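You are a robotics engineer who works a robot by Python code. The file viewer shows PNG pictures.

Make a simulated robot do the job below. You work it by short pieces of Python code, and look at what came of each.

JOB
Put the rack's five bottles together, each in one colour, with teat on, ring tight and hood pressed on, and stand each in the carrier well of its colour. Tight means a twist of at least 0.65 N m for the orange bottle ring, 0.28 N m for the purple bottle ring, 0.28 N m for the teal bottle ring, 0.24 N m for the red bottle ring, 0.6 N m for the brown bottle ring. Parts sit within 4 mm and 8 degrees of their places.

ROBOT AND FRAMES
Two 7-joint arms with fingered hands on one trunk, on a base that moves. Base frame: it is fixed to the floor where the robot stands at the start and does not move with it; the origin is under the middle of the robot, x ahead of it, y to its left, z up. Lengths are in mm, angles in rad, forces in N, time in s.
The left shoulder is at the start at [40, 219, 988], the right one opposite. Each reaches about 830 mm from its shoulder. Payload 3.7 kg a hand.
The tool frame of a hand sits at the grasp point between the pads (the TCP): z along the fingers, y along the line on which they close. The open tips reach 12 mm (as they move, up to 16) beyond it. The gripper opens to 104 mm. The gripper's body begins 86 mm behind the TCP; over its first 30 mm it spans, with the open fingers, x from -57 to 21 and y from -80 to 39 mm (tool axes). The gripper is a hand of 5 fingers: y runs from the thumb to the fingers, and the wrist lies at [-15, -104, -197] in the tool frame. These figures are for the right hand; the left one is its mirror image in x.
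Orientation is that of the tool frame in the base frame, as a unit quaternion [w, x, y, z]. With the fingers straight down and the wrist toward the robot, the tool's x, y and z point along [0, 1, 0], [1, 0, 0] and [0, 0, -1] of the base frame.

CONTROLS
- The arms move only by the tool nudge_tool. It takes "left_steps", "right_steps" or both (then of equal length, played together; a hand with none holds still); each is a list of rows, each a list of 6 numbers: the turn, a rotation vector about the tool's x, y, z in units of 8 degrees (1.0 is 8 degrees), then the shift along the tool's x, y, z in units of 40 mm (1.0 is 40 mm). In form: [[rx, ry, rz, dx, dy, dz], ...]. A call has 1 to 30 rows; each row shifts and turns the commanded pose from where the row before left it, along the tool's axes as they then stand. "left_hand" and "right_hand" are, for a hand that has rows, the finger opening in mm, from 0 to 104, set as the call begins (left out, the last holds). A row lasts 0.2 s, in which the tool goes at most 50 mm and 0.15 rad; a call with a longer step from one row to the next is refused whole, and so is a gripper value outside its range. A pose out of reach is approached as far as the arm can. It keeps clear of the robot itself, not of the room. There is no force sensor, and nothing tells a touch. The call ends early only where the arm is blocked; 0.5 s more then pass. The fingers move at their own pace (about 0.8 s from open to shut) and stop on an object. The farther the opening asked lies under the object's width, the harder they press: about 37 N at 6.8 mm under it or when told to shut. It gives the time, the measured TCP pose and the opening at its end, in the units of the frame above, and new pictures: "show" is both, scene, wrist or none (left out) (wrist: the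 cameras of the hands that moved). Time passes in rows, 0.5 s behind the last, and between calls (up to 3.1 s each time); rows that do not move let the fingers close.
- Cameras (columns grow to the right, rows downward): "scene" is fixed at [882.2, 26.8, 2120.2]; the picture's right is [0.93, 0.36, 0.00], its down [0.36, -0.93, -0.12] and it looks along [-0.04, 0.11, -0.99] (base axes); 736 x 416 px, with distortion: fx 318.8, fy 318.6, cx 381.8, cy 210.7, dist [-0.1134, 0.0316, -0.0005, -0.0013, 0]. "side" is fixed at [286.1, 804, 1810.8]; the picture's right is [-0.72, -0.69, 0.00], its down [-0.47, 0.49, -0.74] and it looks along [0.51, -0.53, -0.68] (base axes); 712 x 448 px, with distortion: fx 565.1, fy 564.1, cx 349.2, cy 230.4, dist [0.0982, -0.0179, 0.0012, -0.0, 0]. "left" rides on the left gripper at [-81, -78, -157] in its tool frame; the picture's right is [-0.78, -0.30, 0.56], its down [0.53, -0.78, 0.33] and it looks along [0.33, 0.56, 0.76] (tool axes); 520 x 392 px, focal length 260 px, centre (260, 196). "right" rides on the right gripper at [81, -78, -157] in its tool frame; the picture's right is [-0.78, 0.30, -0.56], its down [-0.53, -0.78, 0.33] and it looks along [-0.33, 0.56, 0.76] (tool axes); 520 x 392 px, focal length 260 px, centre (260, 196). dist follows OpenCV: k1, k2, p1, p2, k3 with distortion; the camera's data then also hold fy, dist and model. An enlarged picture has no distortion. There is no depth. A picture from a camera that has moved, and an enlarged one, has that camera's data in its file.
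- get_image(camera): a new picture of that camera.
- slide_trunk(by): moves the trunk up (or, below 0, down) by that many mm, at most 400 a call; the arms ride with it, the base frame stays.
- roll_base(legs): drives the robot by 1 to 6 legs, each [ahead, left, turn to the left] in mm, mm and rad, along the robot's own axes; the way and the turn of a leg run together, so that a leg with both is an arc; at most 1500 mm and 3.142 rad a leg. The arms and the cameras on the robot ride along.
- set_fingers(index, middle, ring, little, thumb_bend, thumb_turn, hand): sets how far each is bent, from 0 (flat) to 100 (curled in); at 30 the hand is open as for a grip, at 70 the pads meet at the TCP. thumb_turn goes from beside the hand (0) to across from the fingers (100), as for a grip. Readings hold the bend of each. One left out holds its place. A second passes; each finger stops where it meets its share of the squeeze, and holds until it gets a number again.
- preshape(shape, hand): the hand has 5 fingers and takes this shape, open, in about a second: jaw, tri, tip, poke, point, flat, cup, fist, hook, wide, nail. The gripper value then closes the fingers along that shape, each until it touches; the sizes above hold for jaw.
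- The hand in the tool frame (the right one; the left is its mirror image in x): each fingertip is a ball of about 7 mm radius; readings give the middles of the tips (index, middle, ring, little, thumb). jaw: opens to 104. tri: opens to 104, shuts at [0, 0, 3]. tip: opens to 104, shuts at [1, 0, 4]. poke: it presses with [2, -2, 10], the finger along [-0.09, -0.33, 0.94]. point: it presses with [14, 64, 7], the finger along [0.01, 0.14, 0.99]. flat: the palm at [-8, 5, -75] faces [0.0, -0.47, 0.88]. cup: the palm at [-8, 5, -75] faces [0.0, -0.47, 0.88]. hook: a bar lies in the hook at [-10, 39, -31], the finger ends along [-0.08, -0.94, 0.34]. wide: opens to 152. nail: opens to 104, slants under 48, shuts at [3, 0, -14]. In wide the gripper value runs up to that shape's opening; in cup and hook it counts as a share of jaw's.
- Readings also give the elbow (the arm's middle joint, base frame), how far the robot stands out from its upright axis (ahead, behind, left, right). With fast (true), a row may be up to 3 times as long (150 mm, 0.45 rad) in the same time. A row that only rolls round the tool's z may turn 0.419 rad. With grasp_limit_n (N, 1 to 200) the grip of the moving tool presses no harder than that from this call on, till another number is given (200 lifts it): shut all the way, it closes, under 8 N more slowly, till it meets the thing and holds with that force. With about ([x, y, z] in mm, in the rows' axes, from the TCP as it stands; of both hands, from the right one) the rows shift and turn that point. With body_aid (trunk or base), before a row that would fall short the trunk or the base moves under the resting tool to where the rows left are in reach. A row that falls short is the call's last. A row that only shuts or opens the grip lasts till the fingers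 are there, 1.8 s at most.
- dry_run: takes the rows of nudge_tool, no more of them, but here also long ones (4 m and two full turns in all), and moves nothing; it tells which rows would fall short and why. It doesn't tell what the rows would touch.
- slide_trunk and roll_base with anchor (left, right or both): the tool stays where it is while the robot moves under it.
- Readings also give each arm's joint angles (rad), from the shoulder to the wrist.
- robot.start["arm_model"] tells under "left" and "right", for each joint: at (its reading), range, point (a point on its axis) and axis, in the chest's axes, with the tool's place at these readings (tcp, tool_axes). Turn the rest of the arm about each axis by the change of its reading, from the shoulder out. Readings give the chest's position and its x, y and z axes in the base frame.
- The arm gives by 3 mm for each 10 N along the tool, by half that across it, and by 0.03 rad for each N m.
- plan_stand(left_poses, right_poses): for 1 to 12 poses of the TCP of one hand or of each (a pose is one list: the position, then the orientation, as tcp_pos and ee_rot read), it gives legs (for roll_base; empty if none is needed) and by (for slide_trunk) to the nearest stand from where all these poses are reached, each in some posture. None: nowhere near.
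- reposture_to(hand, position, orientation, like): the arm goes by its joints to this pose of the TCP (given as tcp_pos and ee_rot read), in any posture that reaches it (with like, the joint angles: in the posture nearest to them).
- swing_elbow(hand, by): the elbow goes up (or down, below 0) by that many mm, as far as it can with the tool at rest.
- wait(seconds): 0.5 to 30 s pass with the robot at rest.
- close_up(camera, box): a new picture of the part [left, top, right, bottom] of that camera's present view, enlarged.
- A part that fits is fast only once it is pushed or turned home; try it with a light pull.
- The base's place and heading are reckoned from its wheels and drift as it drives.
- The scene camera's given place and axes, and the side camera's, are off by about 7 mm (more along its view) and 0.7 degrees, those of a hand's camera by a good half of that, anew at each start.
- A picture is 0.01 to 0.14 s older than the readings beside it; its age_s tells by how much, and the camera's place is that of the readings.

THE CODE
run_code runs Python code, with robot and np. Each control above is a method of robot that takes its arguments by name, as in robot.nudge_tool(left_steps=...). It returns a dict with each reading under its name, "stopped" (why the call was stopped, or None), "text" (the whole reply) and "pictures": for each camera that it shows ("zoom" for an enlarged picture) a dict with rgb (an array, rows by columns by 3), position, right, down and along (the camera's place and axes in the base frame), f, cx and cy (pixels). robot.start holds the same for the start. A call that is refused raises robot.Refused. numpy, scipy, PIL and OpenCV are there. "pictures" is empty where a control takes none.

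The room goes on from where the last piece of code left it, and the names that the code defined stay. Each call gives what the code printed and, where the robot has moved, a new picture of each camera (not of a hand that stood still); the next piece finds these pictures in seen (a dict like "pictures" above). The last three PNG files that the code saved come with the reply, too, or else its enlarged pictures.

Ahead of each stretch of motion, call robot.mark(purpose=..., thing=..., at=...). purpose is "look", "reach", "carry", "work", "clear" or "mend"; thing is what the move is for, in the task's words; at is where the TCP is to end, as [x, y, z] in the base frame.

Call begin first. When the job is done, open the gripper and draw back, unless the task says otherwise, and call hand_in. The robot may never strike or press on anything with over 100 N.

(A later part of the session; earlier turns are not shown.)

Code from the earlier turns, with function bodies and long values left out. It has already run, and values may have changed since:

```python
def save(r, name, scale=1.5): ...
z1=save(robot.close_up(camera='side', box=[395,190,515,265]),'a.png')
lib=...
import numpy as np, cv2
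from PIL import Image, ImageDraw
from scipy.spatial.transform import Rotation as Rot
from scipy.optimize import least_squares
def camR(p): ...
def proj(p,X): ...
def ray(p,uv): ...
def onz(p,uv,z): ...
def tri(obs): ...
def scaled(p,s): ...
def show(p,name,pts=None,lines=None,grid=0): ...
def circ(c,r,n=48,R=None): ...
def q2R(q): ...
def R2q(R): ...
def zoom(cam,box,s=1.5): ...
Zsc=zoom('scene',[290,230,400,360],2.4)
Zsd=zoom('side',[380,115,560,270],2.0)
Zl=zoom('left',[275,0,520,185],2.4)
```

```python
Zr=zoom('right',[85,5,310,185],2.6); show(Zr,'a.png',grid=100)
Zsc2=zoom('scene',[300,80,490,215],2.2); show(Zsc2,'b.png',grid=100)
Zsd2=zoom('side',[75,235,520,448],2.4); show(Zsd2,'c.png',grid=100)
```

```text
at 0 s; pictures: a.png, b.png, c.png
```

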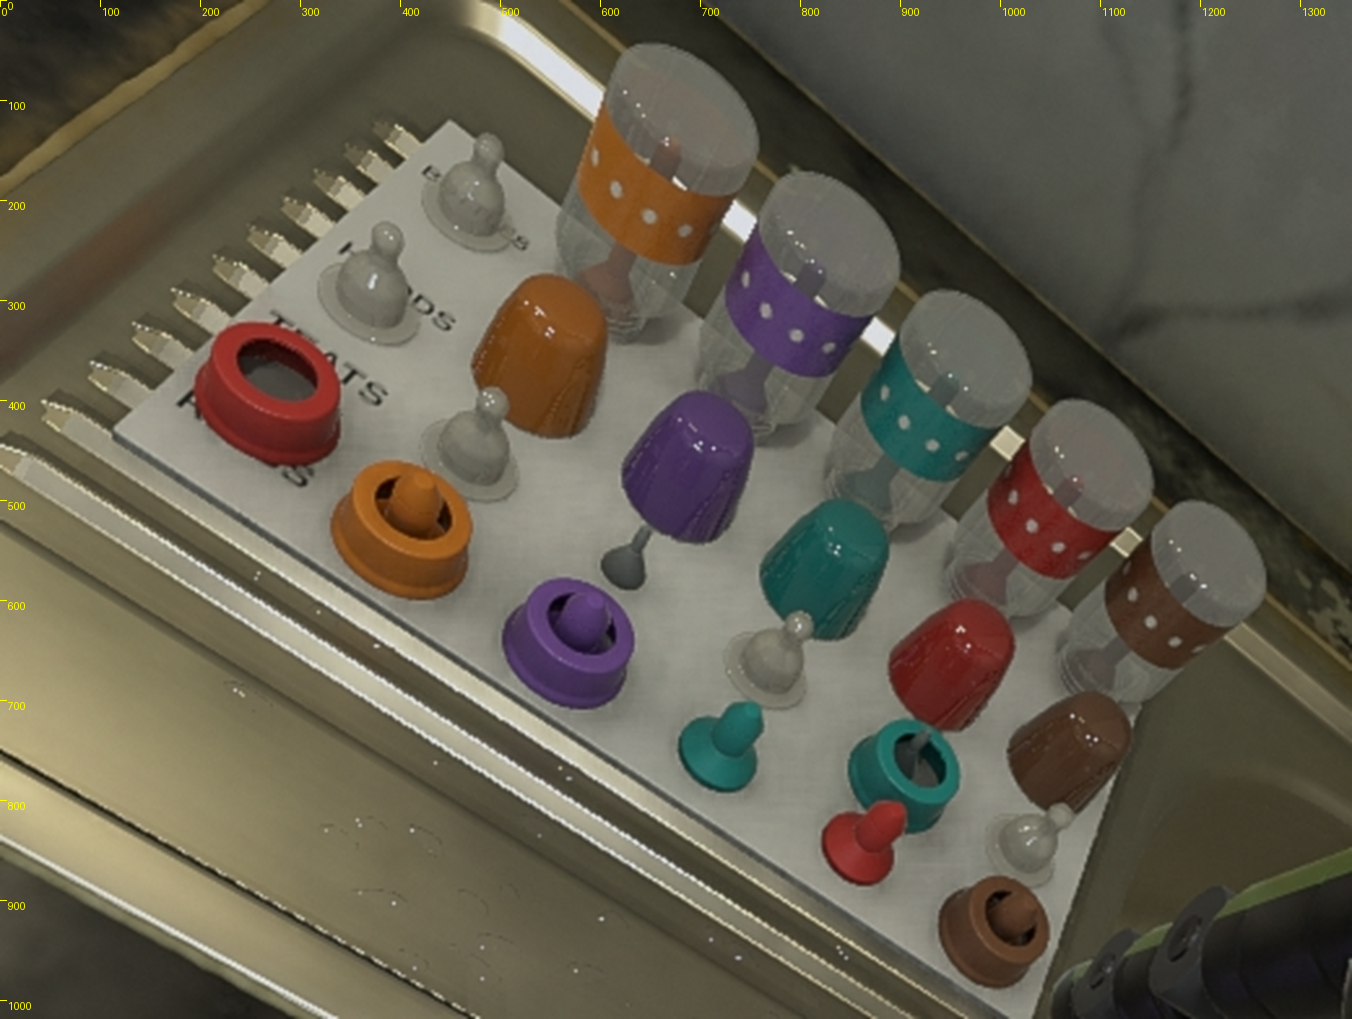

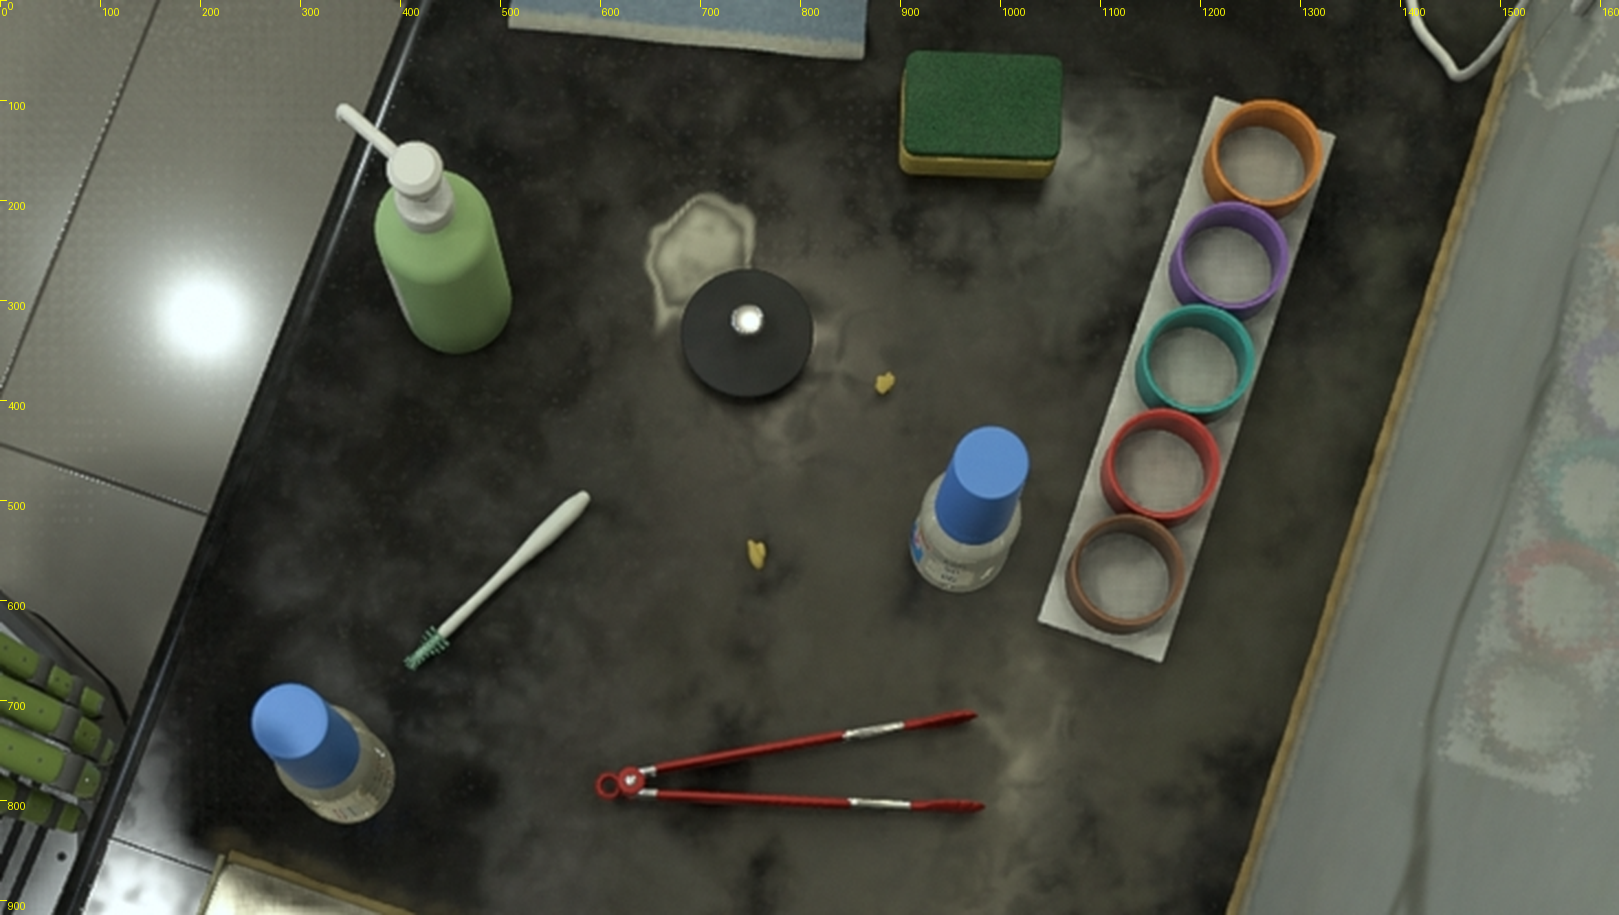

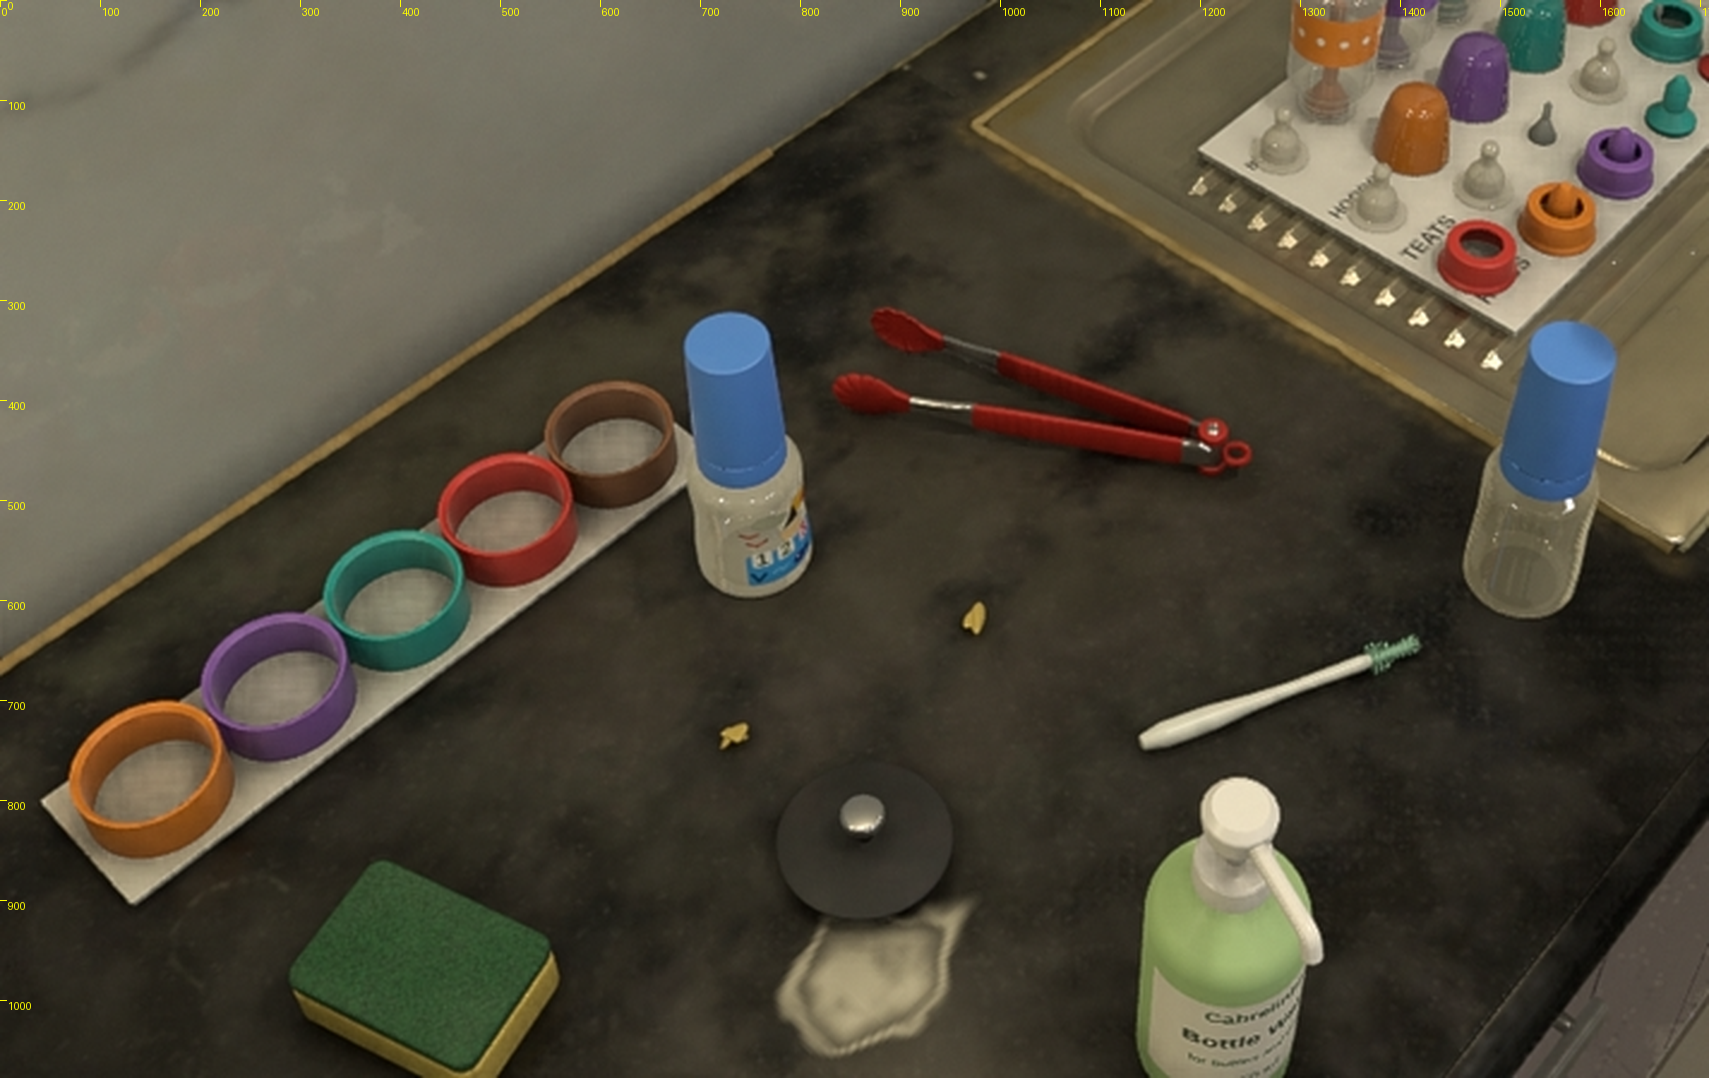

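```python
OBS={}
def add(n,**k):
    OBS.setdefault(n,[]).extend([(v,uv) for v,uv in k.items()])
V={'sc':(Zsc,'scene'),'sd':(Zsd,'side'),'l':(Zl,'left'),'r':(Zr,'right'),'sc2':(Zsc2,'scene'),'sd2':(Zsd2,'side')}
add('C1',sc=(822,46),sd=(715,889),l=(297,838),r=(114,431))
add('C2',sc=(1243,195),sd=(243,622),l=(66,498),r=(451,120))
add('T1',sc=(1151,221),sd=(369,569),l=(119,461),r=(488,149))
add('T2',sc=(1011,170),sd=(516,654),l=(188,563),r=(386,239))
add('T3',sc=(905,259),sd=(676,619),l=(362,513),r=(491,404))
add('T4',sc=(815,513),sd=(850,466),l=(701,253),r=(798,626))
add('T5',sc=(720,773),sd=(1007,327),r=(1060,817))
add('Rred',sc=(882,126),sd=(663,757),l=(286,689),r=(275,368))
add('Rorange',sc=(809,225),sd=(782,701),l=(446,614),r=(412,507))
add('Rpurple',sc=(764,349),sd=(869,619),l=(620,488),r=(582,622))
add('Rteal',sc=(750,641),sd=(945,421),l=(925,140),r=(912,757))
add('Rbrown',sc=(624,734),sd=(1104,393),r=(1010,912))
add('knob',sc2=(748,320),sd2=(862,816))
add('cr1',sc2=(884,382),sd2=(735,735))
add('cr2',sc2=(757,553),sd2=(975,618))
add('screw',sc2=(630,779),sd2=(1213,429))
add('capA',sc2=(991,462),sd2=(727,343))
add('capB',sc2=(290,720),sd2=(1572,352))
add('soap',sc2=(414,167),sd2=(1240,808))
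add('K1',sc2=(1214,96),sd2=(133,903))
add('K2',sc2=(1335,135),sd2=(41,801))
add('Worange',sc2=(1267,153),sd2=(147,765))
add('Wpurple',sc2=(1233,255),sd2=(275,672))
add('Wteal',sc2=(1198,358),sd2=(394,586))
add('Wred',sc2=(1163,463),sd2=(505,505))
add('Wbrown',sc2=(1127,569),sd2=(609,429))
for n,o in OBS.items():
    print(n,*tri([(V[v][0],uv) for v,uv in o]))
# the hands in fixed cameras
for h in ('left','right'):
    R=q2R(robot.start[h+'_ee_rot']); T=np.array(robot.start[h+'_tcp_pos'])+np.array(robot.start[h+'_fingertips'])@R.T
    globals()['tips_'+h]=T
Za=zoom('side',[520,160,650,260],2.0); show(Za,'a.png',pts=tips_left,grid=100)
Zb=zoom('scene',[150,160,310,320],2.0); show(Zb,'b.png',pts=np.vstack([tips_left,tips_right]),grid=100)
Zc=zoom('left',[130,120,330,360],2.4); show(Zc,'c.png',pts=tips_left,grid=100)
```

```text
C1 [696.8   1.6 900.9] [11.2, 4.8, 4.2, 7.1]
C2 [928.2   9.1 902.8] [10.9, 2.4, 7.0, 6.7]
T1 [888.1 -20.2 935.8] [12.0, 3.4, 6.3, 6.8]
T2 [813.6 -21.  935.2] [11.0, 3.7, 5.8, 6.9]
T3 [779.9 -82.  934.8] [12.2, 4.1, 5.8, 7.3]
T4 [ 783.6 -213.8  935.3] [14.1, 3.1, 6.9, 7.5]
T5 [ 786.6 -343.1  934.6] [12.9, 5.3, 9.9]
Rred [743.1 -24.5 922. ] [11.1, 4.6, 5.1, 6.5]
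Rorange [727.7 -83.9 922.5] [11.3, 3.8, 5.5, 6.8]
Rpurple [ 729.7 -150.   922.9] [12.5, 3.0, 6.3, 6.9]
Rteal [ 775.9 -282.5  923.9] [12.2, 3.5, 7.2, 6.9]
Rbrown [ 735.4 -344.1  924.8] [10.9, 5.1, 8.7]
knob [720.9 480.4 938.3] [4.7, 4.7]
cr1 [807.9 483.4 913.7] [4.2, 4.2]
cr2 [774.4 357.6 913.9] [4.5, 4.5]
screw [756.5 200.4 939.9] [4.5, 4.5]
capA [ 884.3  404.7 1067.1] [3.9, 3.9]
capB [ 597.2  146.2 1074.6] [5.1, 5.1]
soap [ 548.9  437.4 1088.3] [5.1, 5.1]
K1 [932.5 725.  914.4] [3.5, 3.5]
K2 [1009.7  728.3  914.4] [3.1, 3.1]
Worange [972.7 688.2 939.3] [3.5, 3.5]
Wpurple [974.8 620.7 939.9] [3.6, 3.6]
Wteal [976.7 553.5 940.4] [3.6, 3.6]
Wred [978.9 486.2 940.8] [3.5, 3.5]
Wbrown [980.9 418.9 941.6] [3.3, 3.3]
at 0 s; pictures: a.png, b.png, c.png
```

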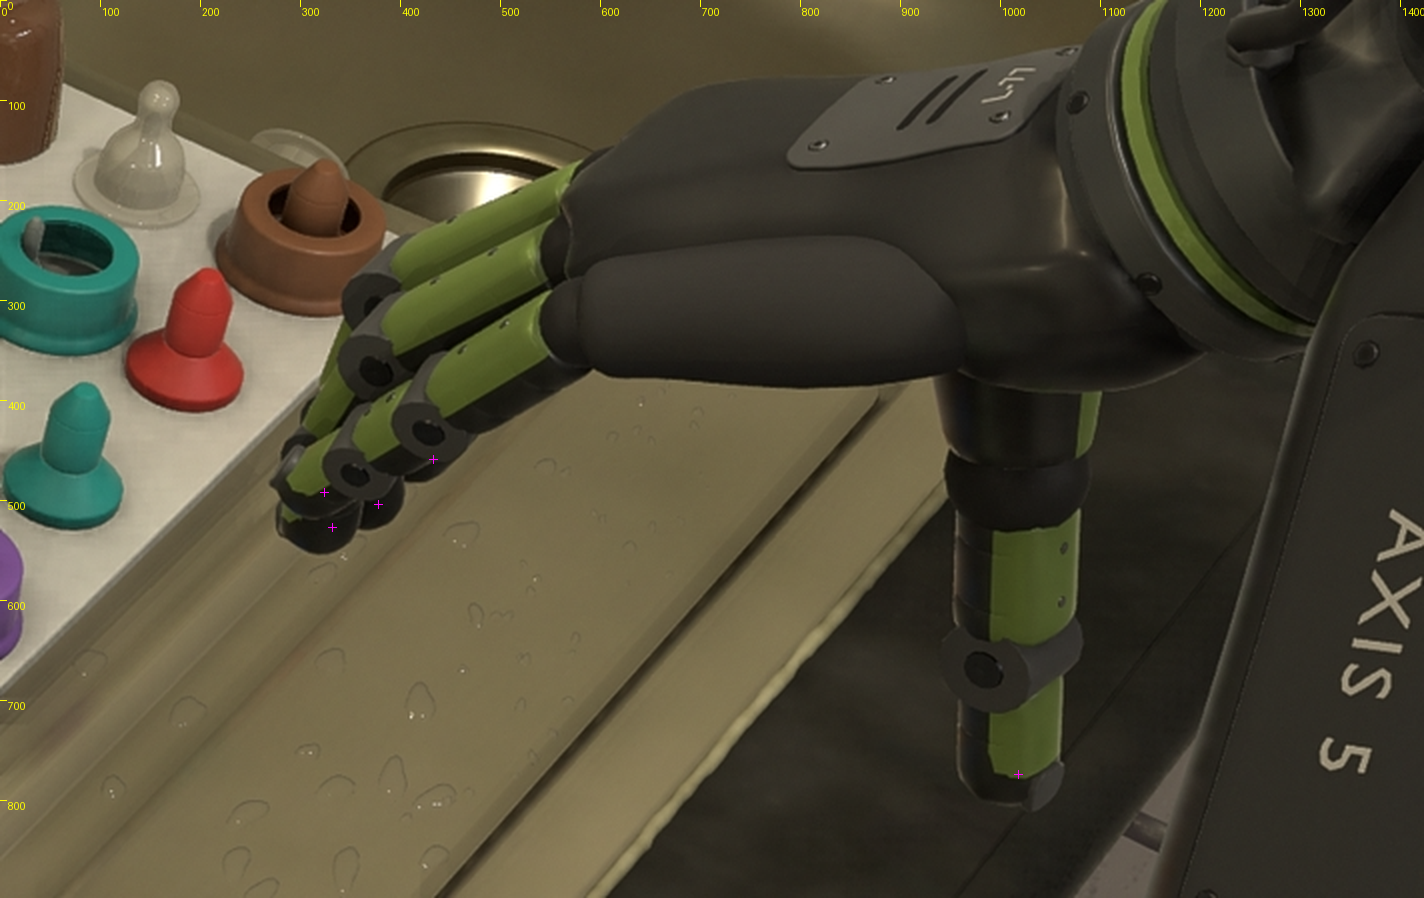

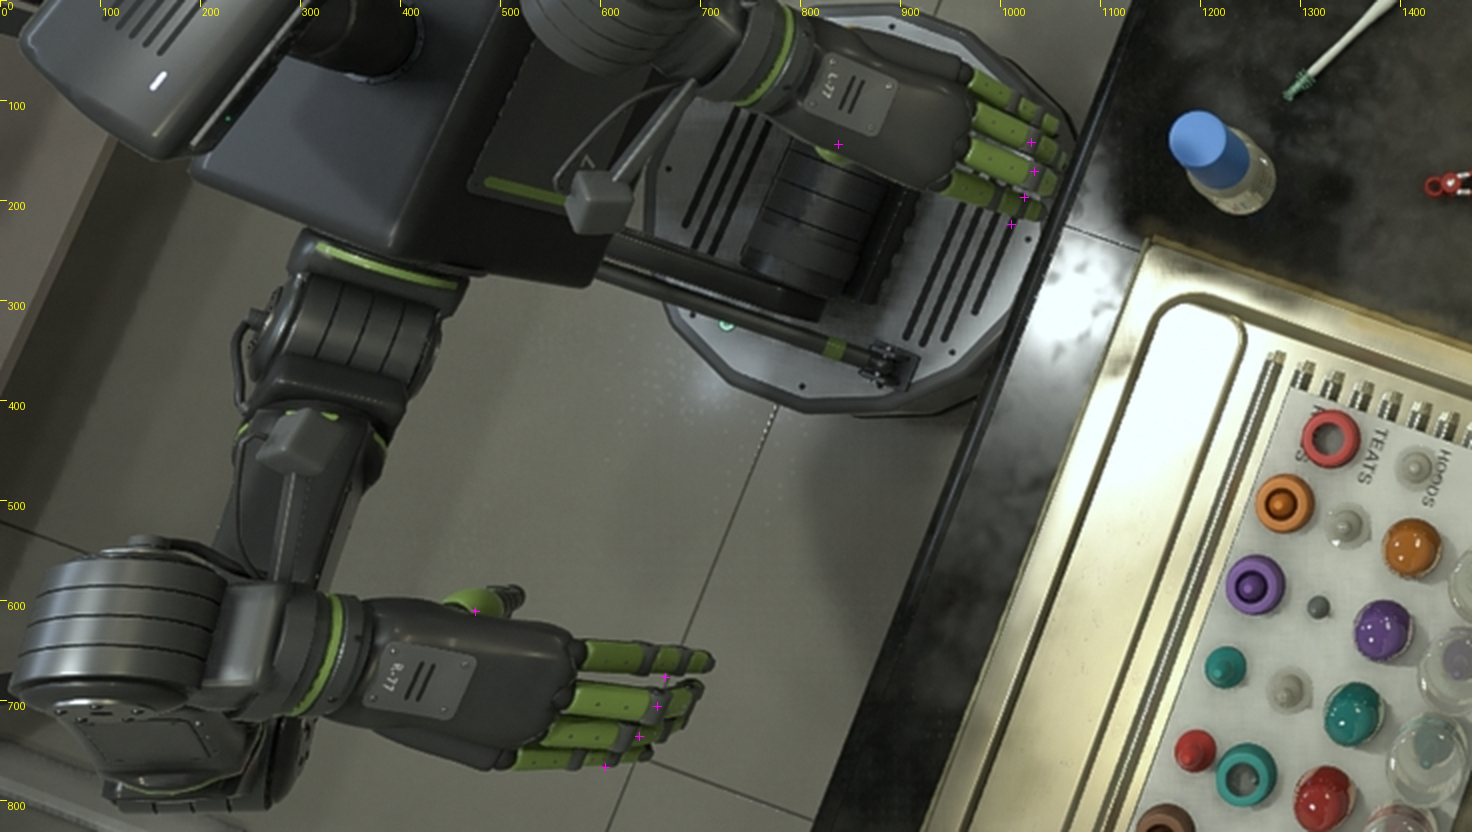

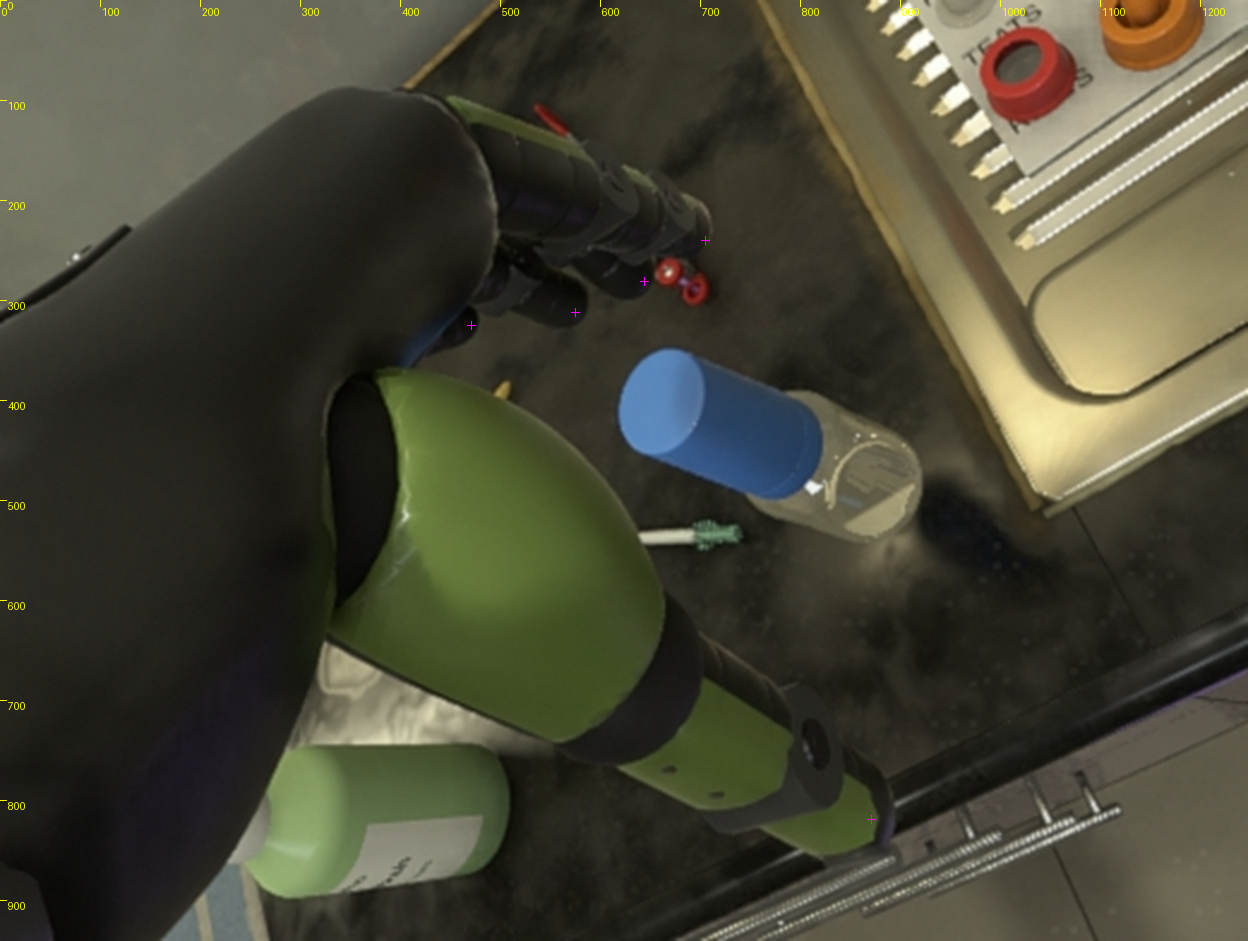

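```python
Ze=zoom('scene',[185,270,230,320],1.4); show(Ze,'a.png',pts=tips_right,grid=50)
Zf=zoom('right',[200,140,330,360],2.4); show(Zf,'b.png',pts=tips_right,grid=50)
Zg=zoom('side',[560,40,712,170],1.8); show(Zg,'c.png',pts=tips_right,grid=50)
print(proj(Ze,tips_right),proj(Zf,tips_right),proj(Zg,tips_right),proj(Za,tips_left))
```

```text
[[593.8 259.2]
 [575.7 323.5]
 [536.1 389.9]
 [462.1 457.7]
 [176.3 115.6]] [[644.6 182.6]
 [705.  225.9]
 [780.3 265. ]
 [899.7 279.1]
 [452.5 824.3]] [[1012.9  627.4]
 [1027.1  607.9]
 [1056.5  573.3]
 [1105.8  501.1]
 [1437.1  777.9]] [[ 433.5  459.9]
 [ 378.6  504.9]
 [ 332.5  527.7]
 [ 324.3  492.1]
 [1018.6  774.5]]
at 0 s; pictures: a.png, b.png, c.png
```

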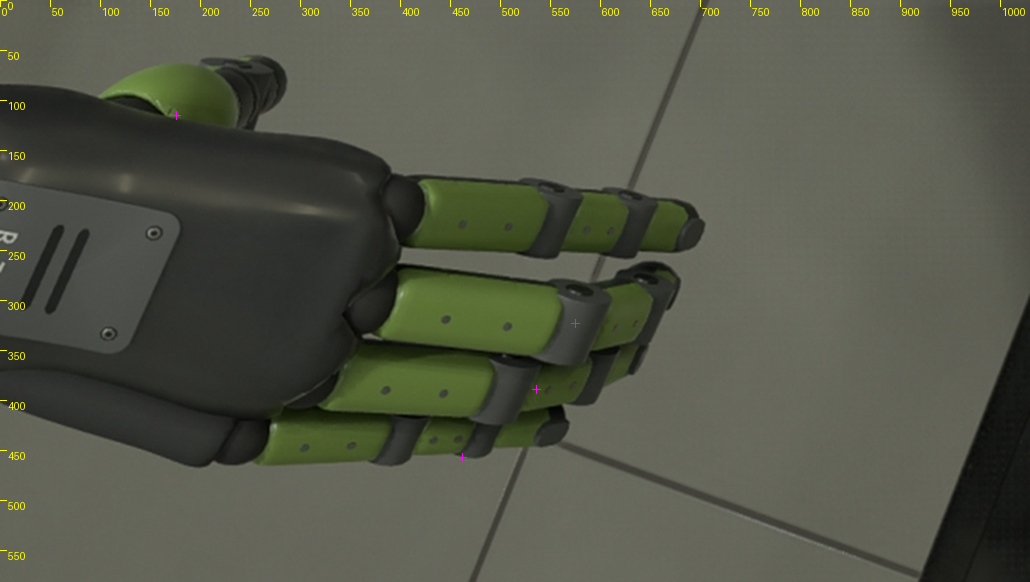

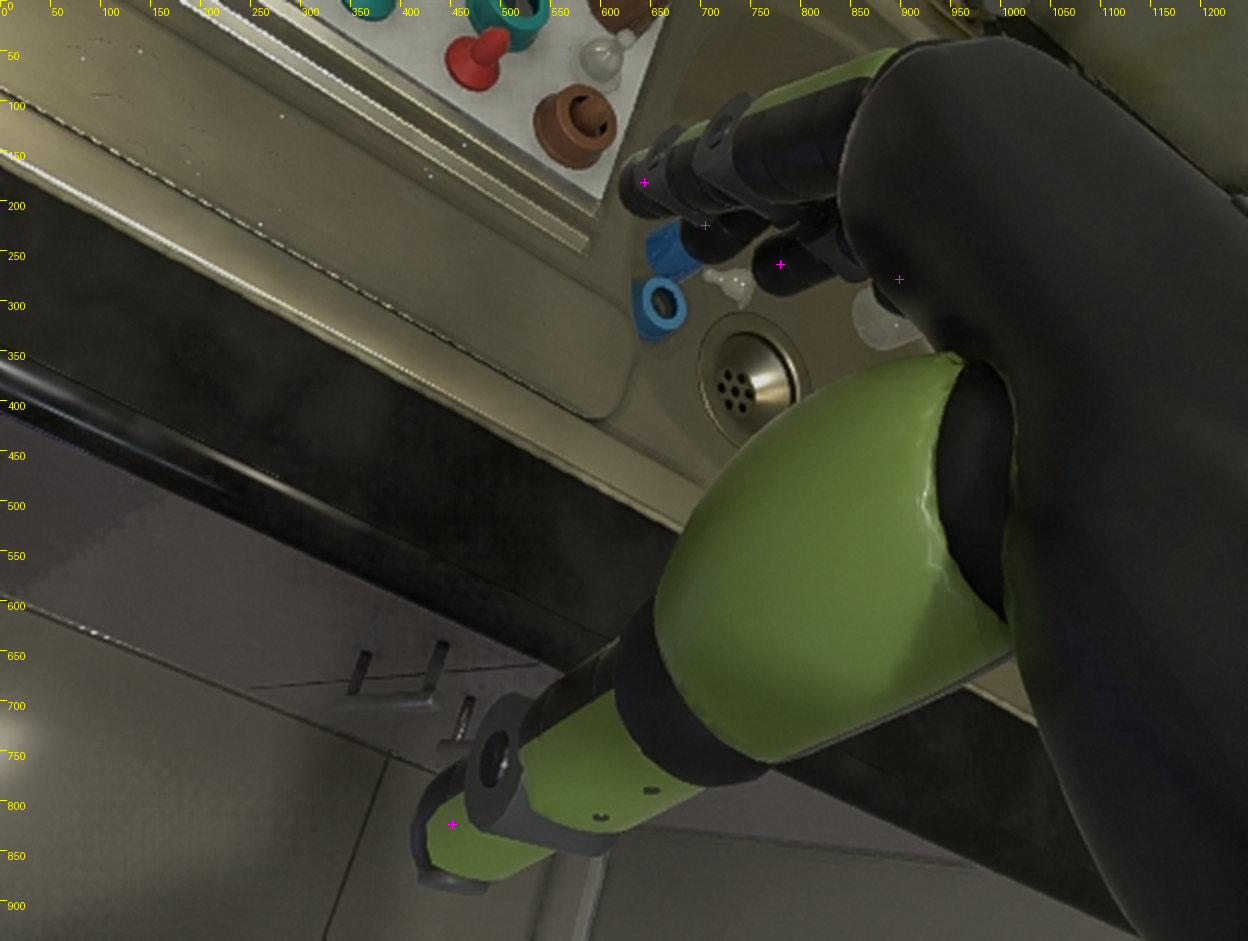

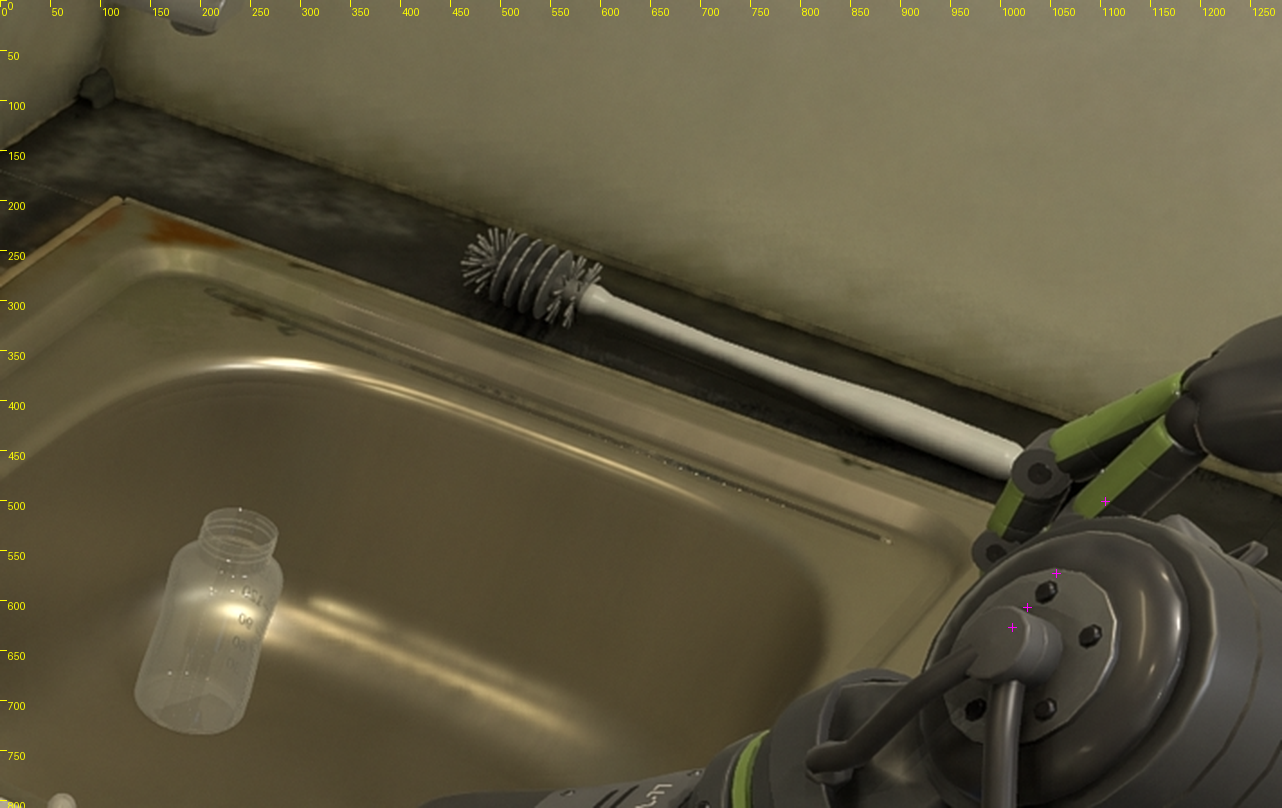

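```python
lib2=r'''
CAMS=['scene','side','left','right']
def corrected(p,cam,x6):
    # x6: rotation (cam axes, rad), shift (cam axes, mm)
    R=camR(p); q=dict(p)
    q['position']=np.array(p['position'],float)+R.T@x6[3:]
    R2=Rot.from_rotvec(x6[:3]).as_matrix()@R
    q['right'],q['down'],q['along']=R2
    return q
'''
open('lib2.py','w').write(lib2); exec(lib2)
V.update({'e':(Ze,'scene'),'f':(Zf,'right'),'a':(Za,'side'),'c':(Zc,'left')})
ANCH=[('e',(674,226),tips_right[0]),('e',(654,289),tips_right[1]),('e',(259,83),tips_right[4]),
('f',(648,187),tips_right[0]),('f',(711,232),tips_right[1]),('f',(781,266),tips_right[2]),('f',(452,835),tips_right[4]),
('a',(1005,760),tips_left[4]),('a',(370,495),tips_left[1]),('a',(320,518),tips_left[2]),
('c',(853,820),tips_left[4]),('c',(682,228),tips_left[0]),('c',(622,271),tips_left[1]),('c',(558,299),tips_left[2])]
names=list(OBS)
def resid_pt(p,uv,X):
    c=(X-p['position'])@camR(p).T
    return (proj(p,X)[0]-uv)*c[2]/p['f']
def BA():
    names=list(OBS)
    X0=np.array([tri([(V[v][0],uv) for v,uv in OBS[n]])[0] for n in names])
    def f(x):
        C=x[:24].reshape(4,6); X=x[24:].reshape(-1,3); r=[]
        P={v:corrected(p,c,C[CAMS.index(c)]) for v,(p,c) in V.items()}
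        for n,Xi in zip(names,X):
            for v,uv in OBS[n]: r.extend(resid_pt(P[v],uv,Xi)/0.6)
        for v,uv,Xi in ANCH: r.extend(resid_pt(P[v],uv,Xi)/1.5)
        for i in range(4):
            s=1 if i<2 else .55
            r.extend(C[i,:3]/(np.radians(0.5)*s)); r.extend(C[i,3:]/(np.array([5,5,8])*s))
        D=dict(zip(names,X))
        for g in (['C1','C2'],['T1','T2','T3','T4','T5'],['Rred','Rorange','Rpurple','Rbrown'],['Worange','Wpurple','Wteal','Wred','Wbrown'],['K1','K2']):
            z=np.array([D[n][2] for n in g]); r.extend((z-z.mean())/0.5)
        return np.array(r)
    s=least_squares(f,np.r_[np.zeros(24),X0.ravel()],x_scale=np.r_[np.tile([.01]*3+[5]*3,4),np.ones(X0.size)])
    cov=np.linalg.inv(s.jac.T@s.jac)
    return s.x[:24].reshape(4,6),dict(zip(names,s.x[24:].reshape(-1,3))),s,np.sqrt(np.diag(cov))
CC,PT,s,sd=BA()
print(s.cost,len(s.fun))
for c,x in zip(CAMS,CC): print(c,np.degrees(x[:3]).round(2),x[3:])
for i,(n,X) in enumerate(PT.items()): print(n,X,sd[24+3*i:27+3*i])
def cor(p,cam): return corrected(p,cam,CC[CAMS.index(cam)])
for v,uv,Xi in ANCH: print(v,resid_pt(cor(*V[v]),uv,Xi))
```

```text
45.86305249385033 218
scene [ 0.3  0.1 -0.4] [ -9.6   3.8 -11.8]
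side [ 0.1 -0.5 -0.3] [-4.8 -1.3  1.2]
left [ 0.3 -0.1 -0.1] [3.5 1.5 2.7]
right [ 0.1  0.1 -0.3] [ 0.2 -1.8 -2.3]
C1 [690.9  -2.4 904.3] [1.2 1.  1.7]
C2 [922.    4.2 904.3] [1.9 1.3 1.9]
T1 [881.9 -24.9 937.3] [1.7 1.2 1.7]
T2 [807.3 -25.3 937.4] [1.4 1.1 1.7]
T3 [773.4 -85.9 937.2] [1.3 1.  1.6]
T4 [ 777.1 -217.4  937.1] [1.4 1.1 1.7]
T5 [ 780.1 -349.1  937.2] [1.5 1.3 1.7]
Rred [736.6 -28.3 925.5] [1.3 1.  1.6]
Rorange [721.2 -87.4 925.7] [1.2 0.9 1.6]
Rpurple [ 723.2 -153.3  925.7] [1.2 0.9 1.6]
Rteal [ 769.7 -286.4  924.9] [1.4 1.2 1.8]
Rbrown [ 729.2 -350.3  926.4] [1.4 1.2 1.7]
knob [719.2 474.4 933.3] [1.7 2.2 2.1]
cr1 [807.  476.7 908.1] [2.  2.3 2.2]
cr2 [772.4 350.  907.5] [1.7 1.9 2.1]
screw [753.3 191.1 932.8] [1.4 1.5 1.8]
capA [ 883.2  397.5 1062.7] [1.9 2.1 1.7]
capB [ 592.   138.  1069.5] [0.9 1.2 1.4]
soap [ 545.6  432.7 1085.1] [1.3 1.8 1.6]
K1 [933.7 718.7 910.4] [2.6 3.3 2.5]
K2 [1011.4  721.4  910.3] [2.9 3.4 2.5]
Worange [973.9 681.5 935.3] [2.6 3.2 2.2]
Wpurple [975.8 613.8 935.3] [2.5 3.  2.2]
Wteal [977.3 546.2 935.3] [2.4 2.7 2.1]
Wred [979.3 478.3 935.3] [2.4 2.5 2.1]
Wbrown [981.  410.4 935.3] [2.3 2.3 2.1]
e [-2.  -0.7]
e [-1.2 -0.7]
e [-1.4  0.5]
f [-0.6  0.7]
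f [-1.2  0.1]
f [-0.2  1. ]
f [ 1.  -1.1]
a [-0.6 -0.1]
a [-1.6 -0.2]
a [-0.8 -0.1]
c [-0.4 -1.3]
c [ 1.  -0.2]
c [ 0.7 -0.3]
c [-0.5  0.3]
at 0 s; pictures: none, as the robot has not moved
```

```python
Zsc_,Zsd_,Zl_,Zr_=cor(Zsc,'scene'),cor(Zsd,'side'),cor(Zl,'left'),cor(Zr,'right')
# bottle bottoms (centres of the top faces), hood tops
B={'orange':dict(sc=(1120,349),sd=(455,366),l=(164,236),r=(683,112)),
'purple':dict(sc=(1075,484),sd=(549,293),l=(313,104),r=(829,238)),
'teal':dict(sc=(1028,621),sd=(638,225),r=(964,354)),
'red':dict(sc=(981,761),sd=(724,161),r=(1092,459)),
'brown':dict(sc=(932,904),sd=(804,100),r=(1210,559))}
VV={'sc':Zsc_,'sd':Zsd_,'l':Zl_,'r':Zr_}
for n,o in B.items(): print(n,*tri([(VV[v],uv) for v,uv in o.items()]))
PG={'orange':dict(sc=(1121,346),sd=(453,398),l=(178,270),r=(670,145)),'teal':dict(sc=(1028,617),sd=(635,262),r=(951,380))}
for n,o in PG.items(): print('peg',n,*tri([(VV[v],uv) for v,uv in o.items()]))
print('ringpeg',*tri([(Zsc_,(712,479)),(Zsd_,(959,513)),(Zl_,(806,321)),(Zr_,(750,708))]))
print('teatpeg',*tri([(Zsd_,(763,550)),(Zl_,(527,402)),(Zr_,(649,531))]))
Q1=cor(zoom('side',[400,165,475,240],2.0),'side'); show(Q1,'a.png',grid=50)
Q2=cor(zoom('side',[440,210,515,265],2.0),'side'); show(Q2,'b.png',grid=50)
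Q3=cor(zoom('right',[105,45,195,120],2.4),'right'); show(Q3,'c.png',grid=50)
```

```text
orange [ 889.3  -83.3 1003.1] [0.7, 1.6, 1.7, 1.5]
purple [ 891.4 -149.1 1002.7] [1.0, 2.3, 2.0, 2.1]
teal [ 893.4 -214.  1002.9] [0.4, 2.4, 2.5]
red [ 895.5 -280.  1003.1] [0.6, 1.8, 2.0]
brown [ 897.8 -346.7 1002.5] [0.5, 1.6, 2.0]
peg orange [889.2 -83.  987.7] [0.6, 1.0, 1.1, 0.4]
peg teal [ 893.3 -215.2  986.6] [0.4, 0.4, 0.4]
ringpeg [ 724.6 -218.6  940.4] [0.4, 0.4, 0.2, 0.2]
teatpeg [ 775.7 -152.5  930.7] [0.5, 1.4, 0.9]
at 0 s; pictures: a.png, b.png, c.png
```

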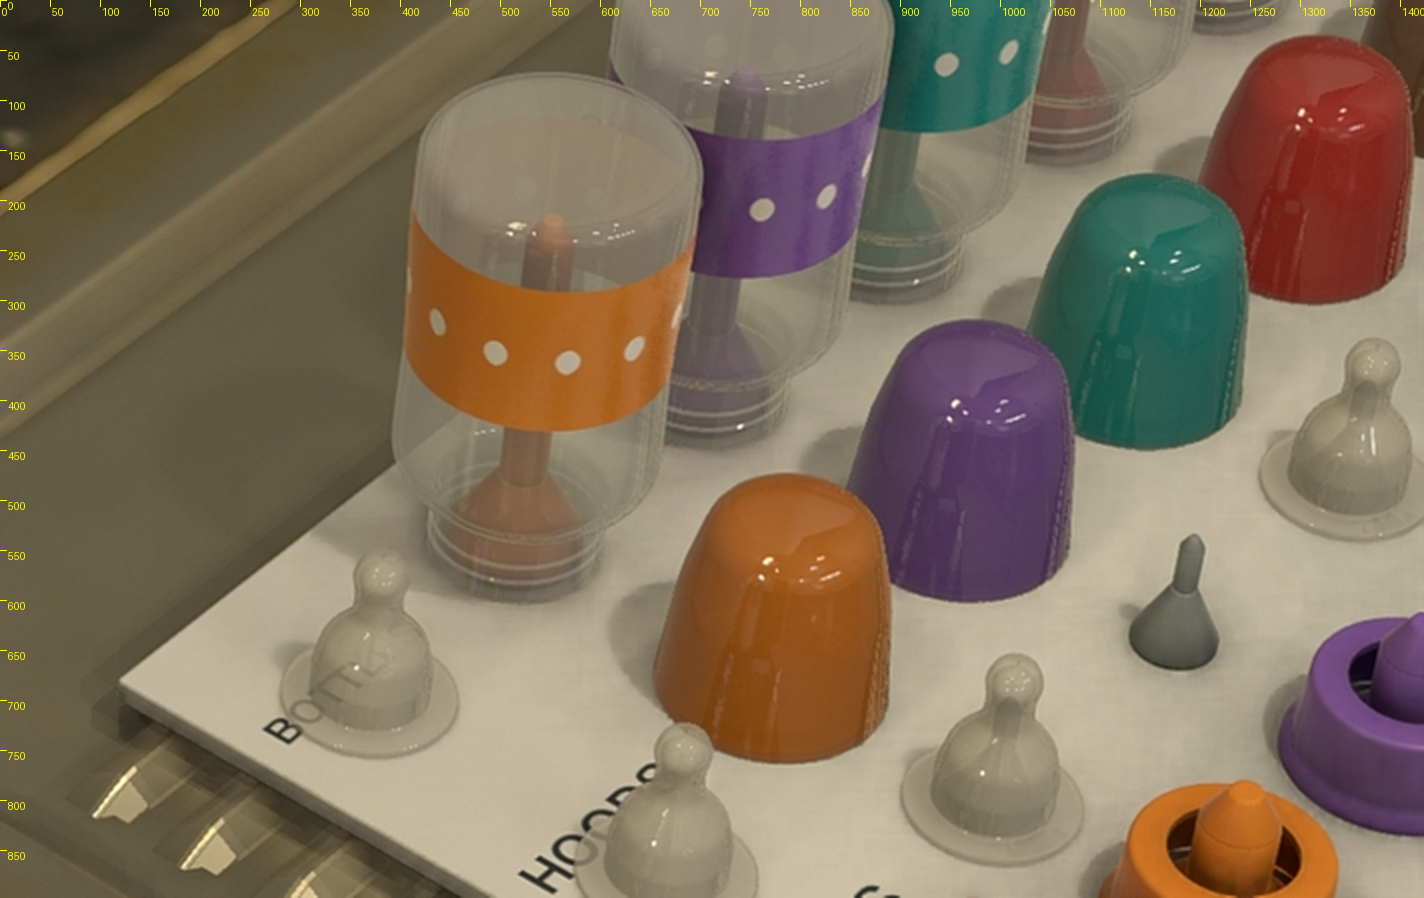

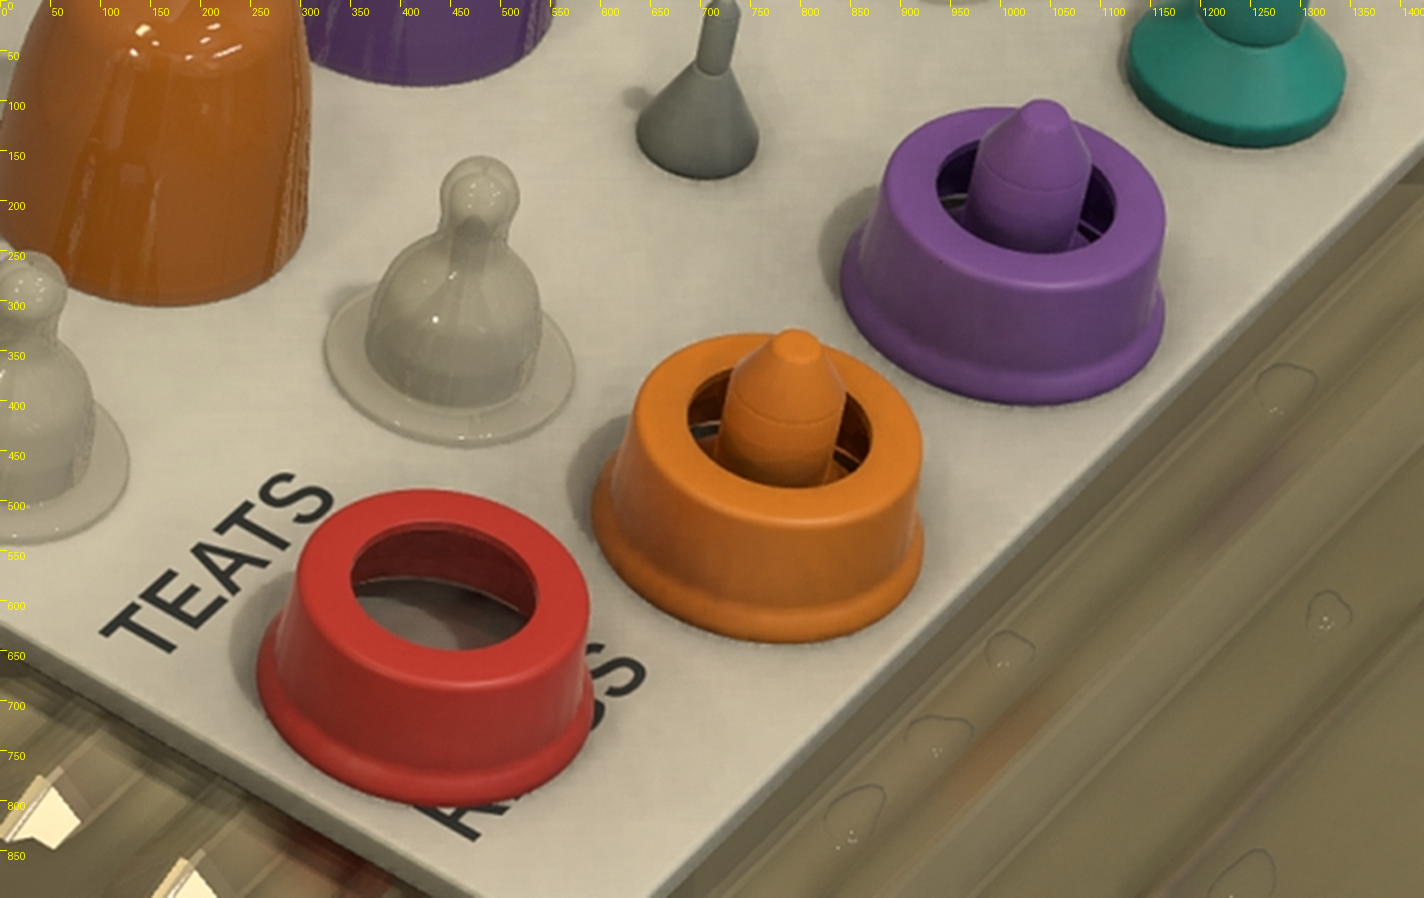

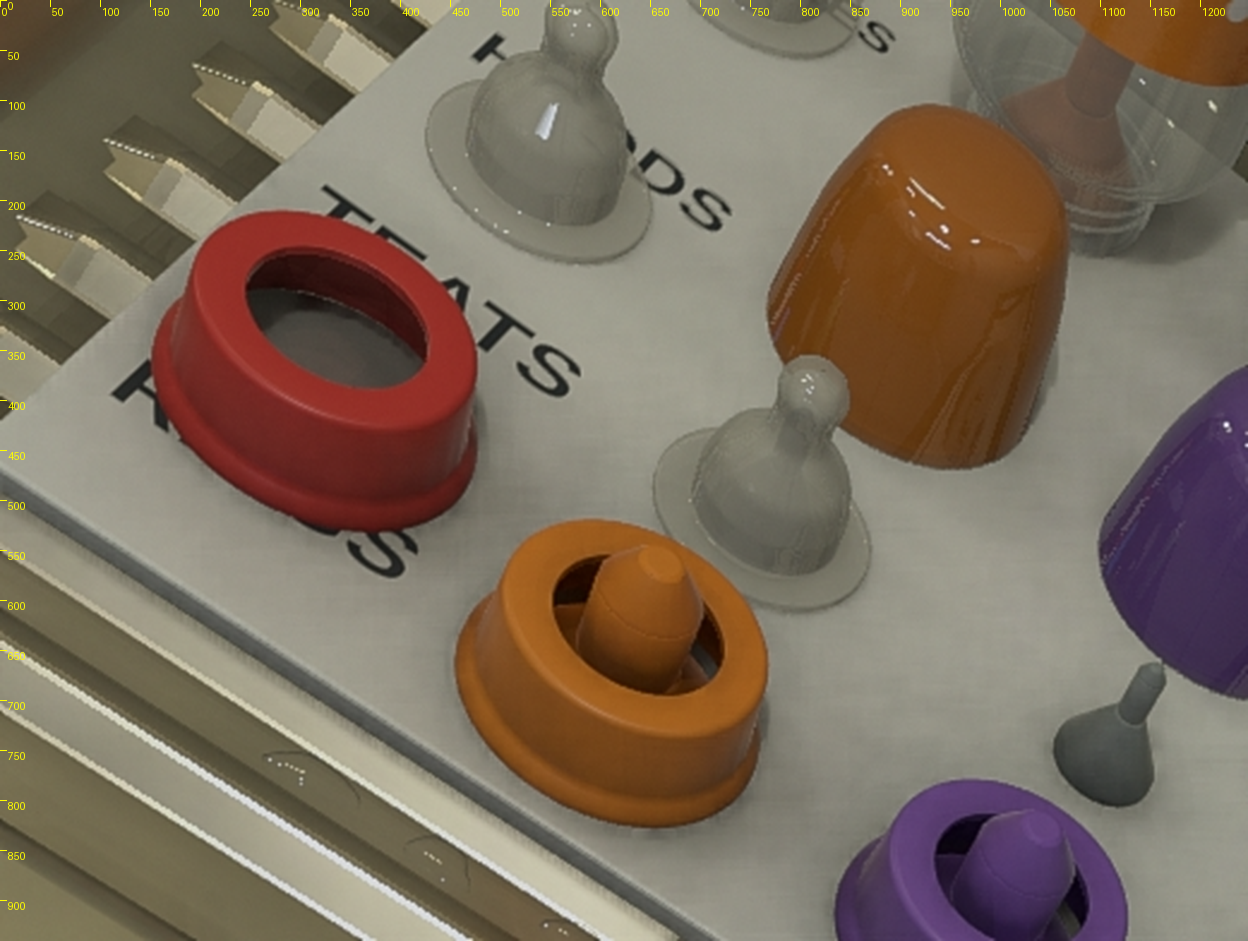

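```python
def sil(p,uv,xy):
    o,d=ray(p,uv); t=((np.array(xy[:2])-o[:2])@d[:2])/(d[:2]@d[:2]); X=o+t*d
    return np.array([np.linalg.norm(X[:2]-xy[:2]),X[2]-904.3])
def front(p,uv,xy,r):
    o,d=ray(p,uv); a=d[:2]@d[:2]; w=o[:2]-xy[:2]; b=2*w@d[:2]; c=w@w-r*r
    t=(-b-np.sqrt(b*b-4*a*c))/2/a; return (o+t*d)[2]-904.3
r=PT['Rred']
print('ring',[sil(Q2,uv,r) for uv in [(258,670),(594,705),(296,572),(590,608),(350,578),(538,600),(278,640),(582,680)]], front(Q2,(430,806),r,23))
t=PT['T3']
print('teat',[sil(Q2,uv,t) for uv in [(324,345),(575,372),(366,335),(541,355),(372,300),(541,315),(395,255),(525,265),(442,228),(510,232),(441,192),(520,200)]])
b=np.array([889.3,-83.2])
print('bottle',[sil(Q1,uv,b) for uv in [(418,160),(704,180),(392,440),(665,460),(428,535),(605,545)]], [front(Q1,uv,b,27) for uv in [(555,292),(550,430),(540,535)]],front(Q1,(520,603),b,17))
h=onz(Q1,(771,686),904.3); print('hood',h,[sil(Q1,uv,h) for uv in [(653,678),(891,690),(672,590),(889,590),(695,525),(880,535)]])
prof={'bottle':[(16.5,0),(16.5,14),(27,26),(27,96),(25,99)],
'ring':[(24,1),(24,3),(22,5),(21,20),(13.4,21.3)],
'teat':[(18,0),(18,2),(12.6,2),(12.4,10),(10,19),(5,27),(5.6,33),(2,38)],
'hood':[(23.5,0),(23,10),(21,30),(18.5,42),(12,50)]}
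def lines(kind,c,R=None,flip=False):
    R=np.eye(3) if R is None else R
    return [circ(np.array(c)+R@np.array([0,0,z]),r,R=R) for r,z in prof[kind]]
L=lines('bottle',[*b,904.3])+lines('hood',h)+lines('teat',[*t[:2],904.3])+lines('ring',[*r[:2],904.3])
show(Q1,'a.png',lines=L); show(Q3,'b.png',lines=L)
```

```text
ring [array([22.7, -0.7]), array([23.2,  4.6]), array([19.8, 19. ]), array([20.1, 22.4]), array([12.4, 19.5]), array([13.1, 21.9]), array([20.7,  5.6]), array([21. ,  8.8])] 1.130198367435014
teat [array([17.4,  0.4]), array([18.3,  3.7]), array([11.7,  3.6]), array([13.2,  5.6]), array([11.7, 10.4]), array([12.1, 13.2]), array([ 9.6, 19.6]), array([ 8.6, 22. ]), array([ 3.8, 26.1]), array([ 5.7, 27.6]), array([ 4.8, 32.8]), array([ 6.2, 33.8])]
bottle [array([27.9, 97.8]), array([ 27.8, 100. ]), array([27.7, 26.5]), array([27.4, 28.8]), array([18.5,  2. ]), array([17.6,  4.4])] [np.float64(89.21977956860633), np.float64(54.650822693772625), np.float64(27.42485006736308)] 0.6447863604248596
hood [826.4 -85.5 904.3] [array([23.5, -1.9]), array([23.6,  4. ]), array([22.1, 21.8]), array([20. , 29.7]), array([19.3, 39.3]), array([16.6, 43.2])]
at 0 s; pictures: a.png, b.png
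```

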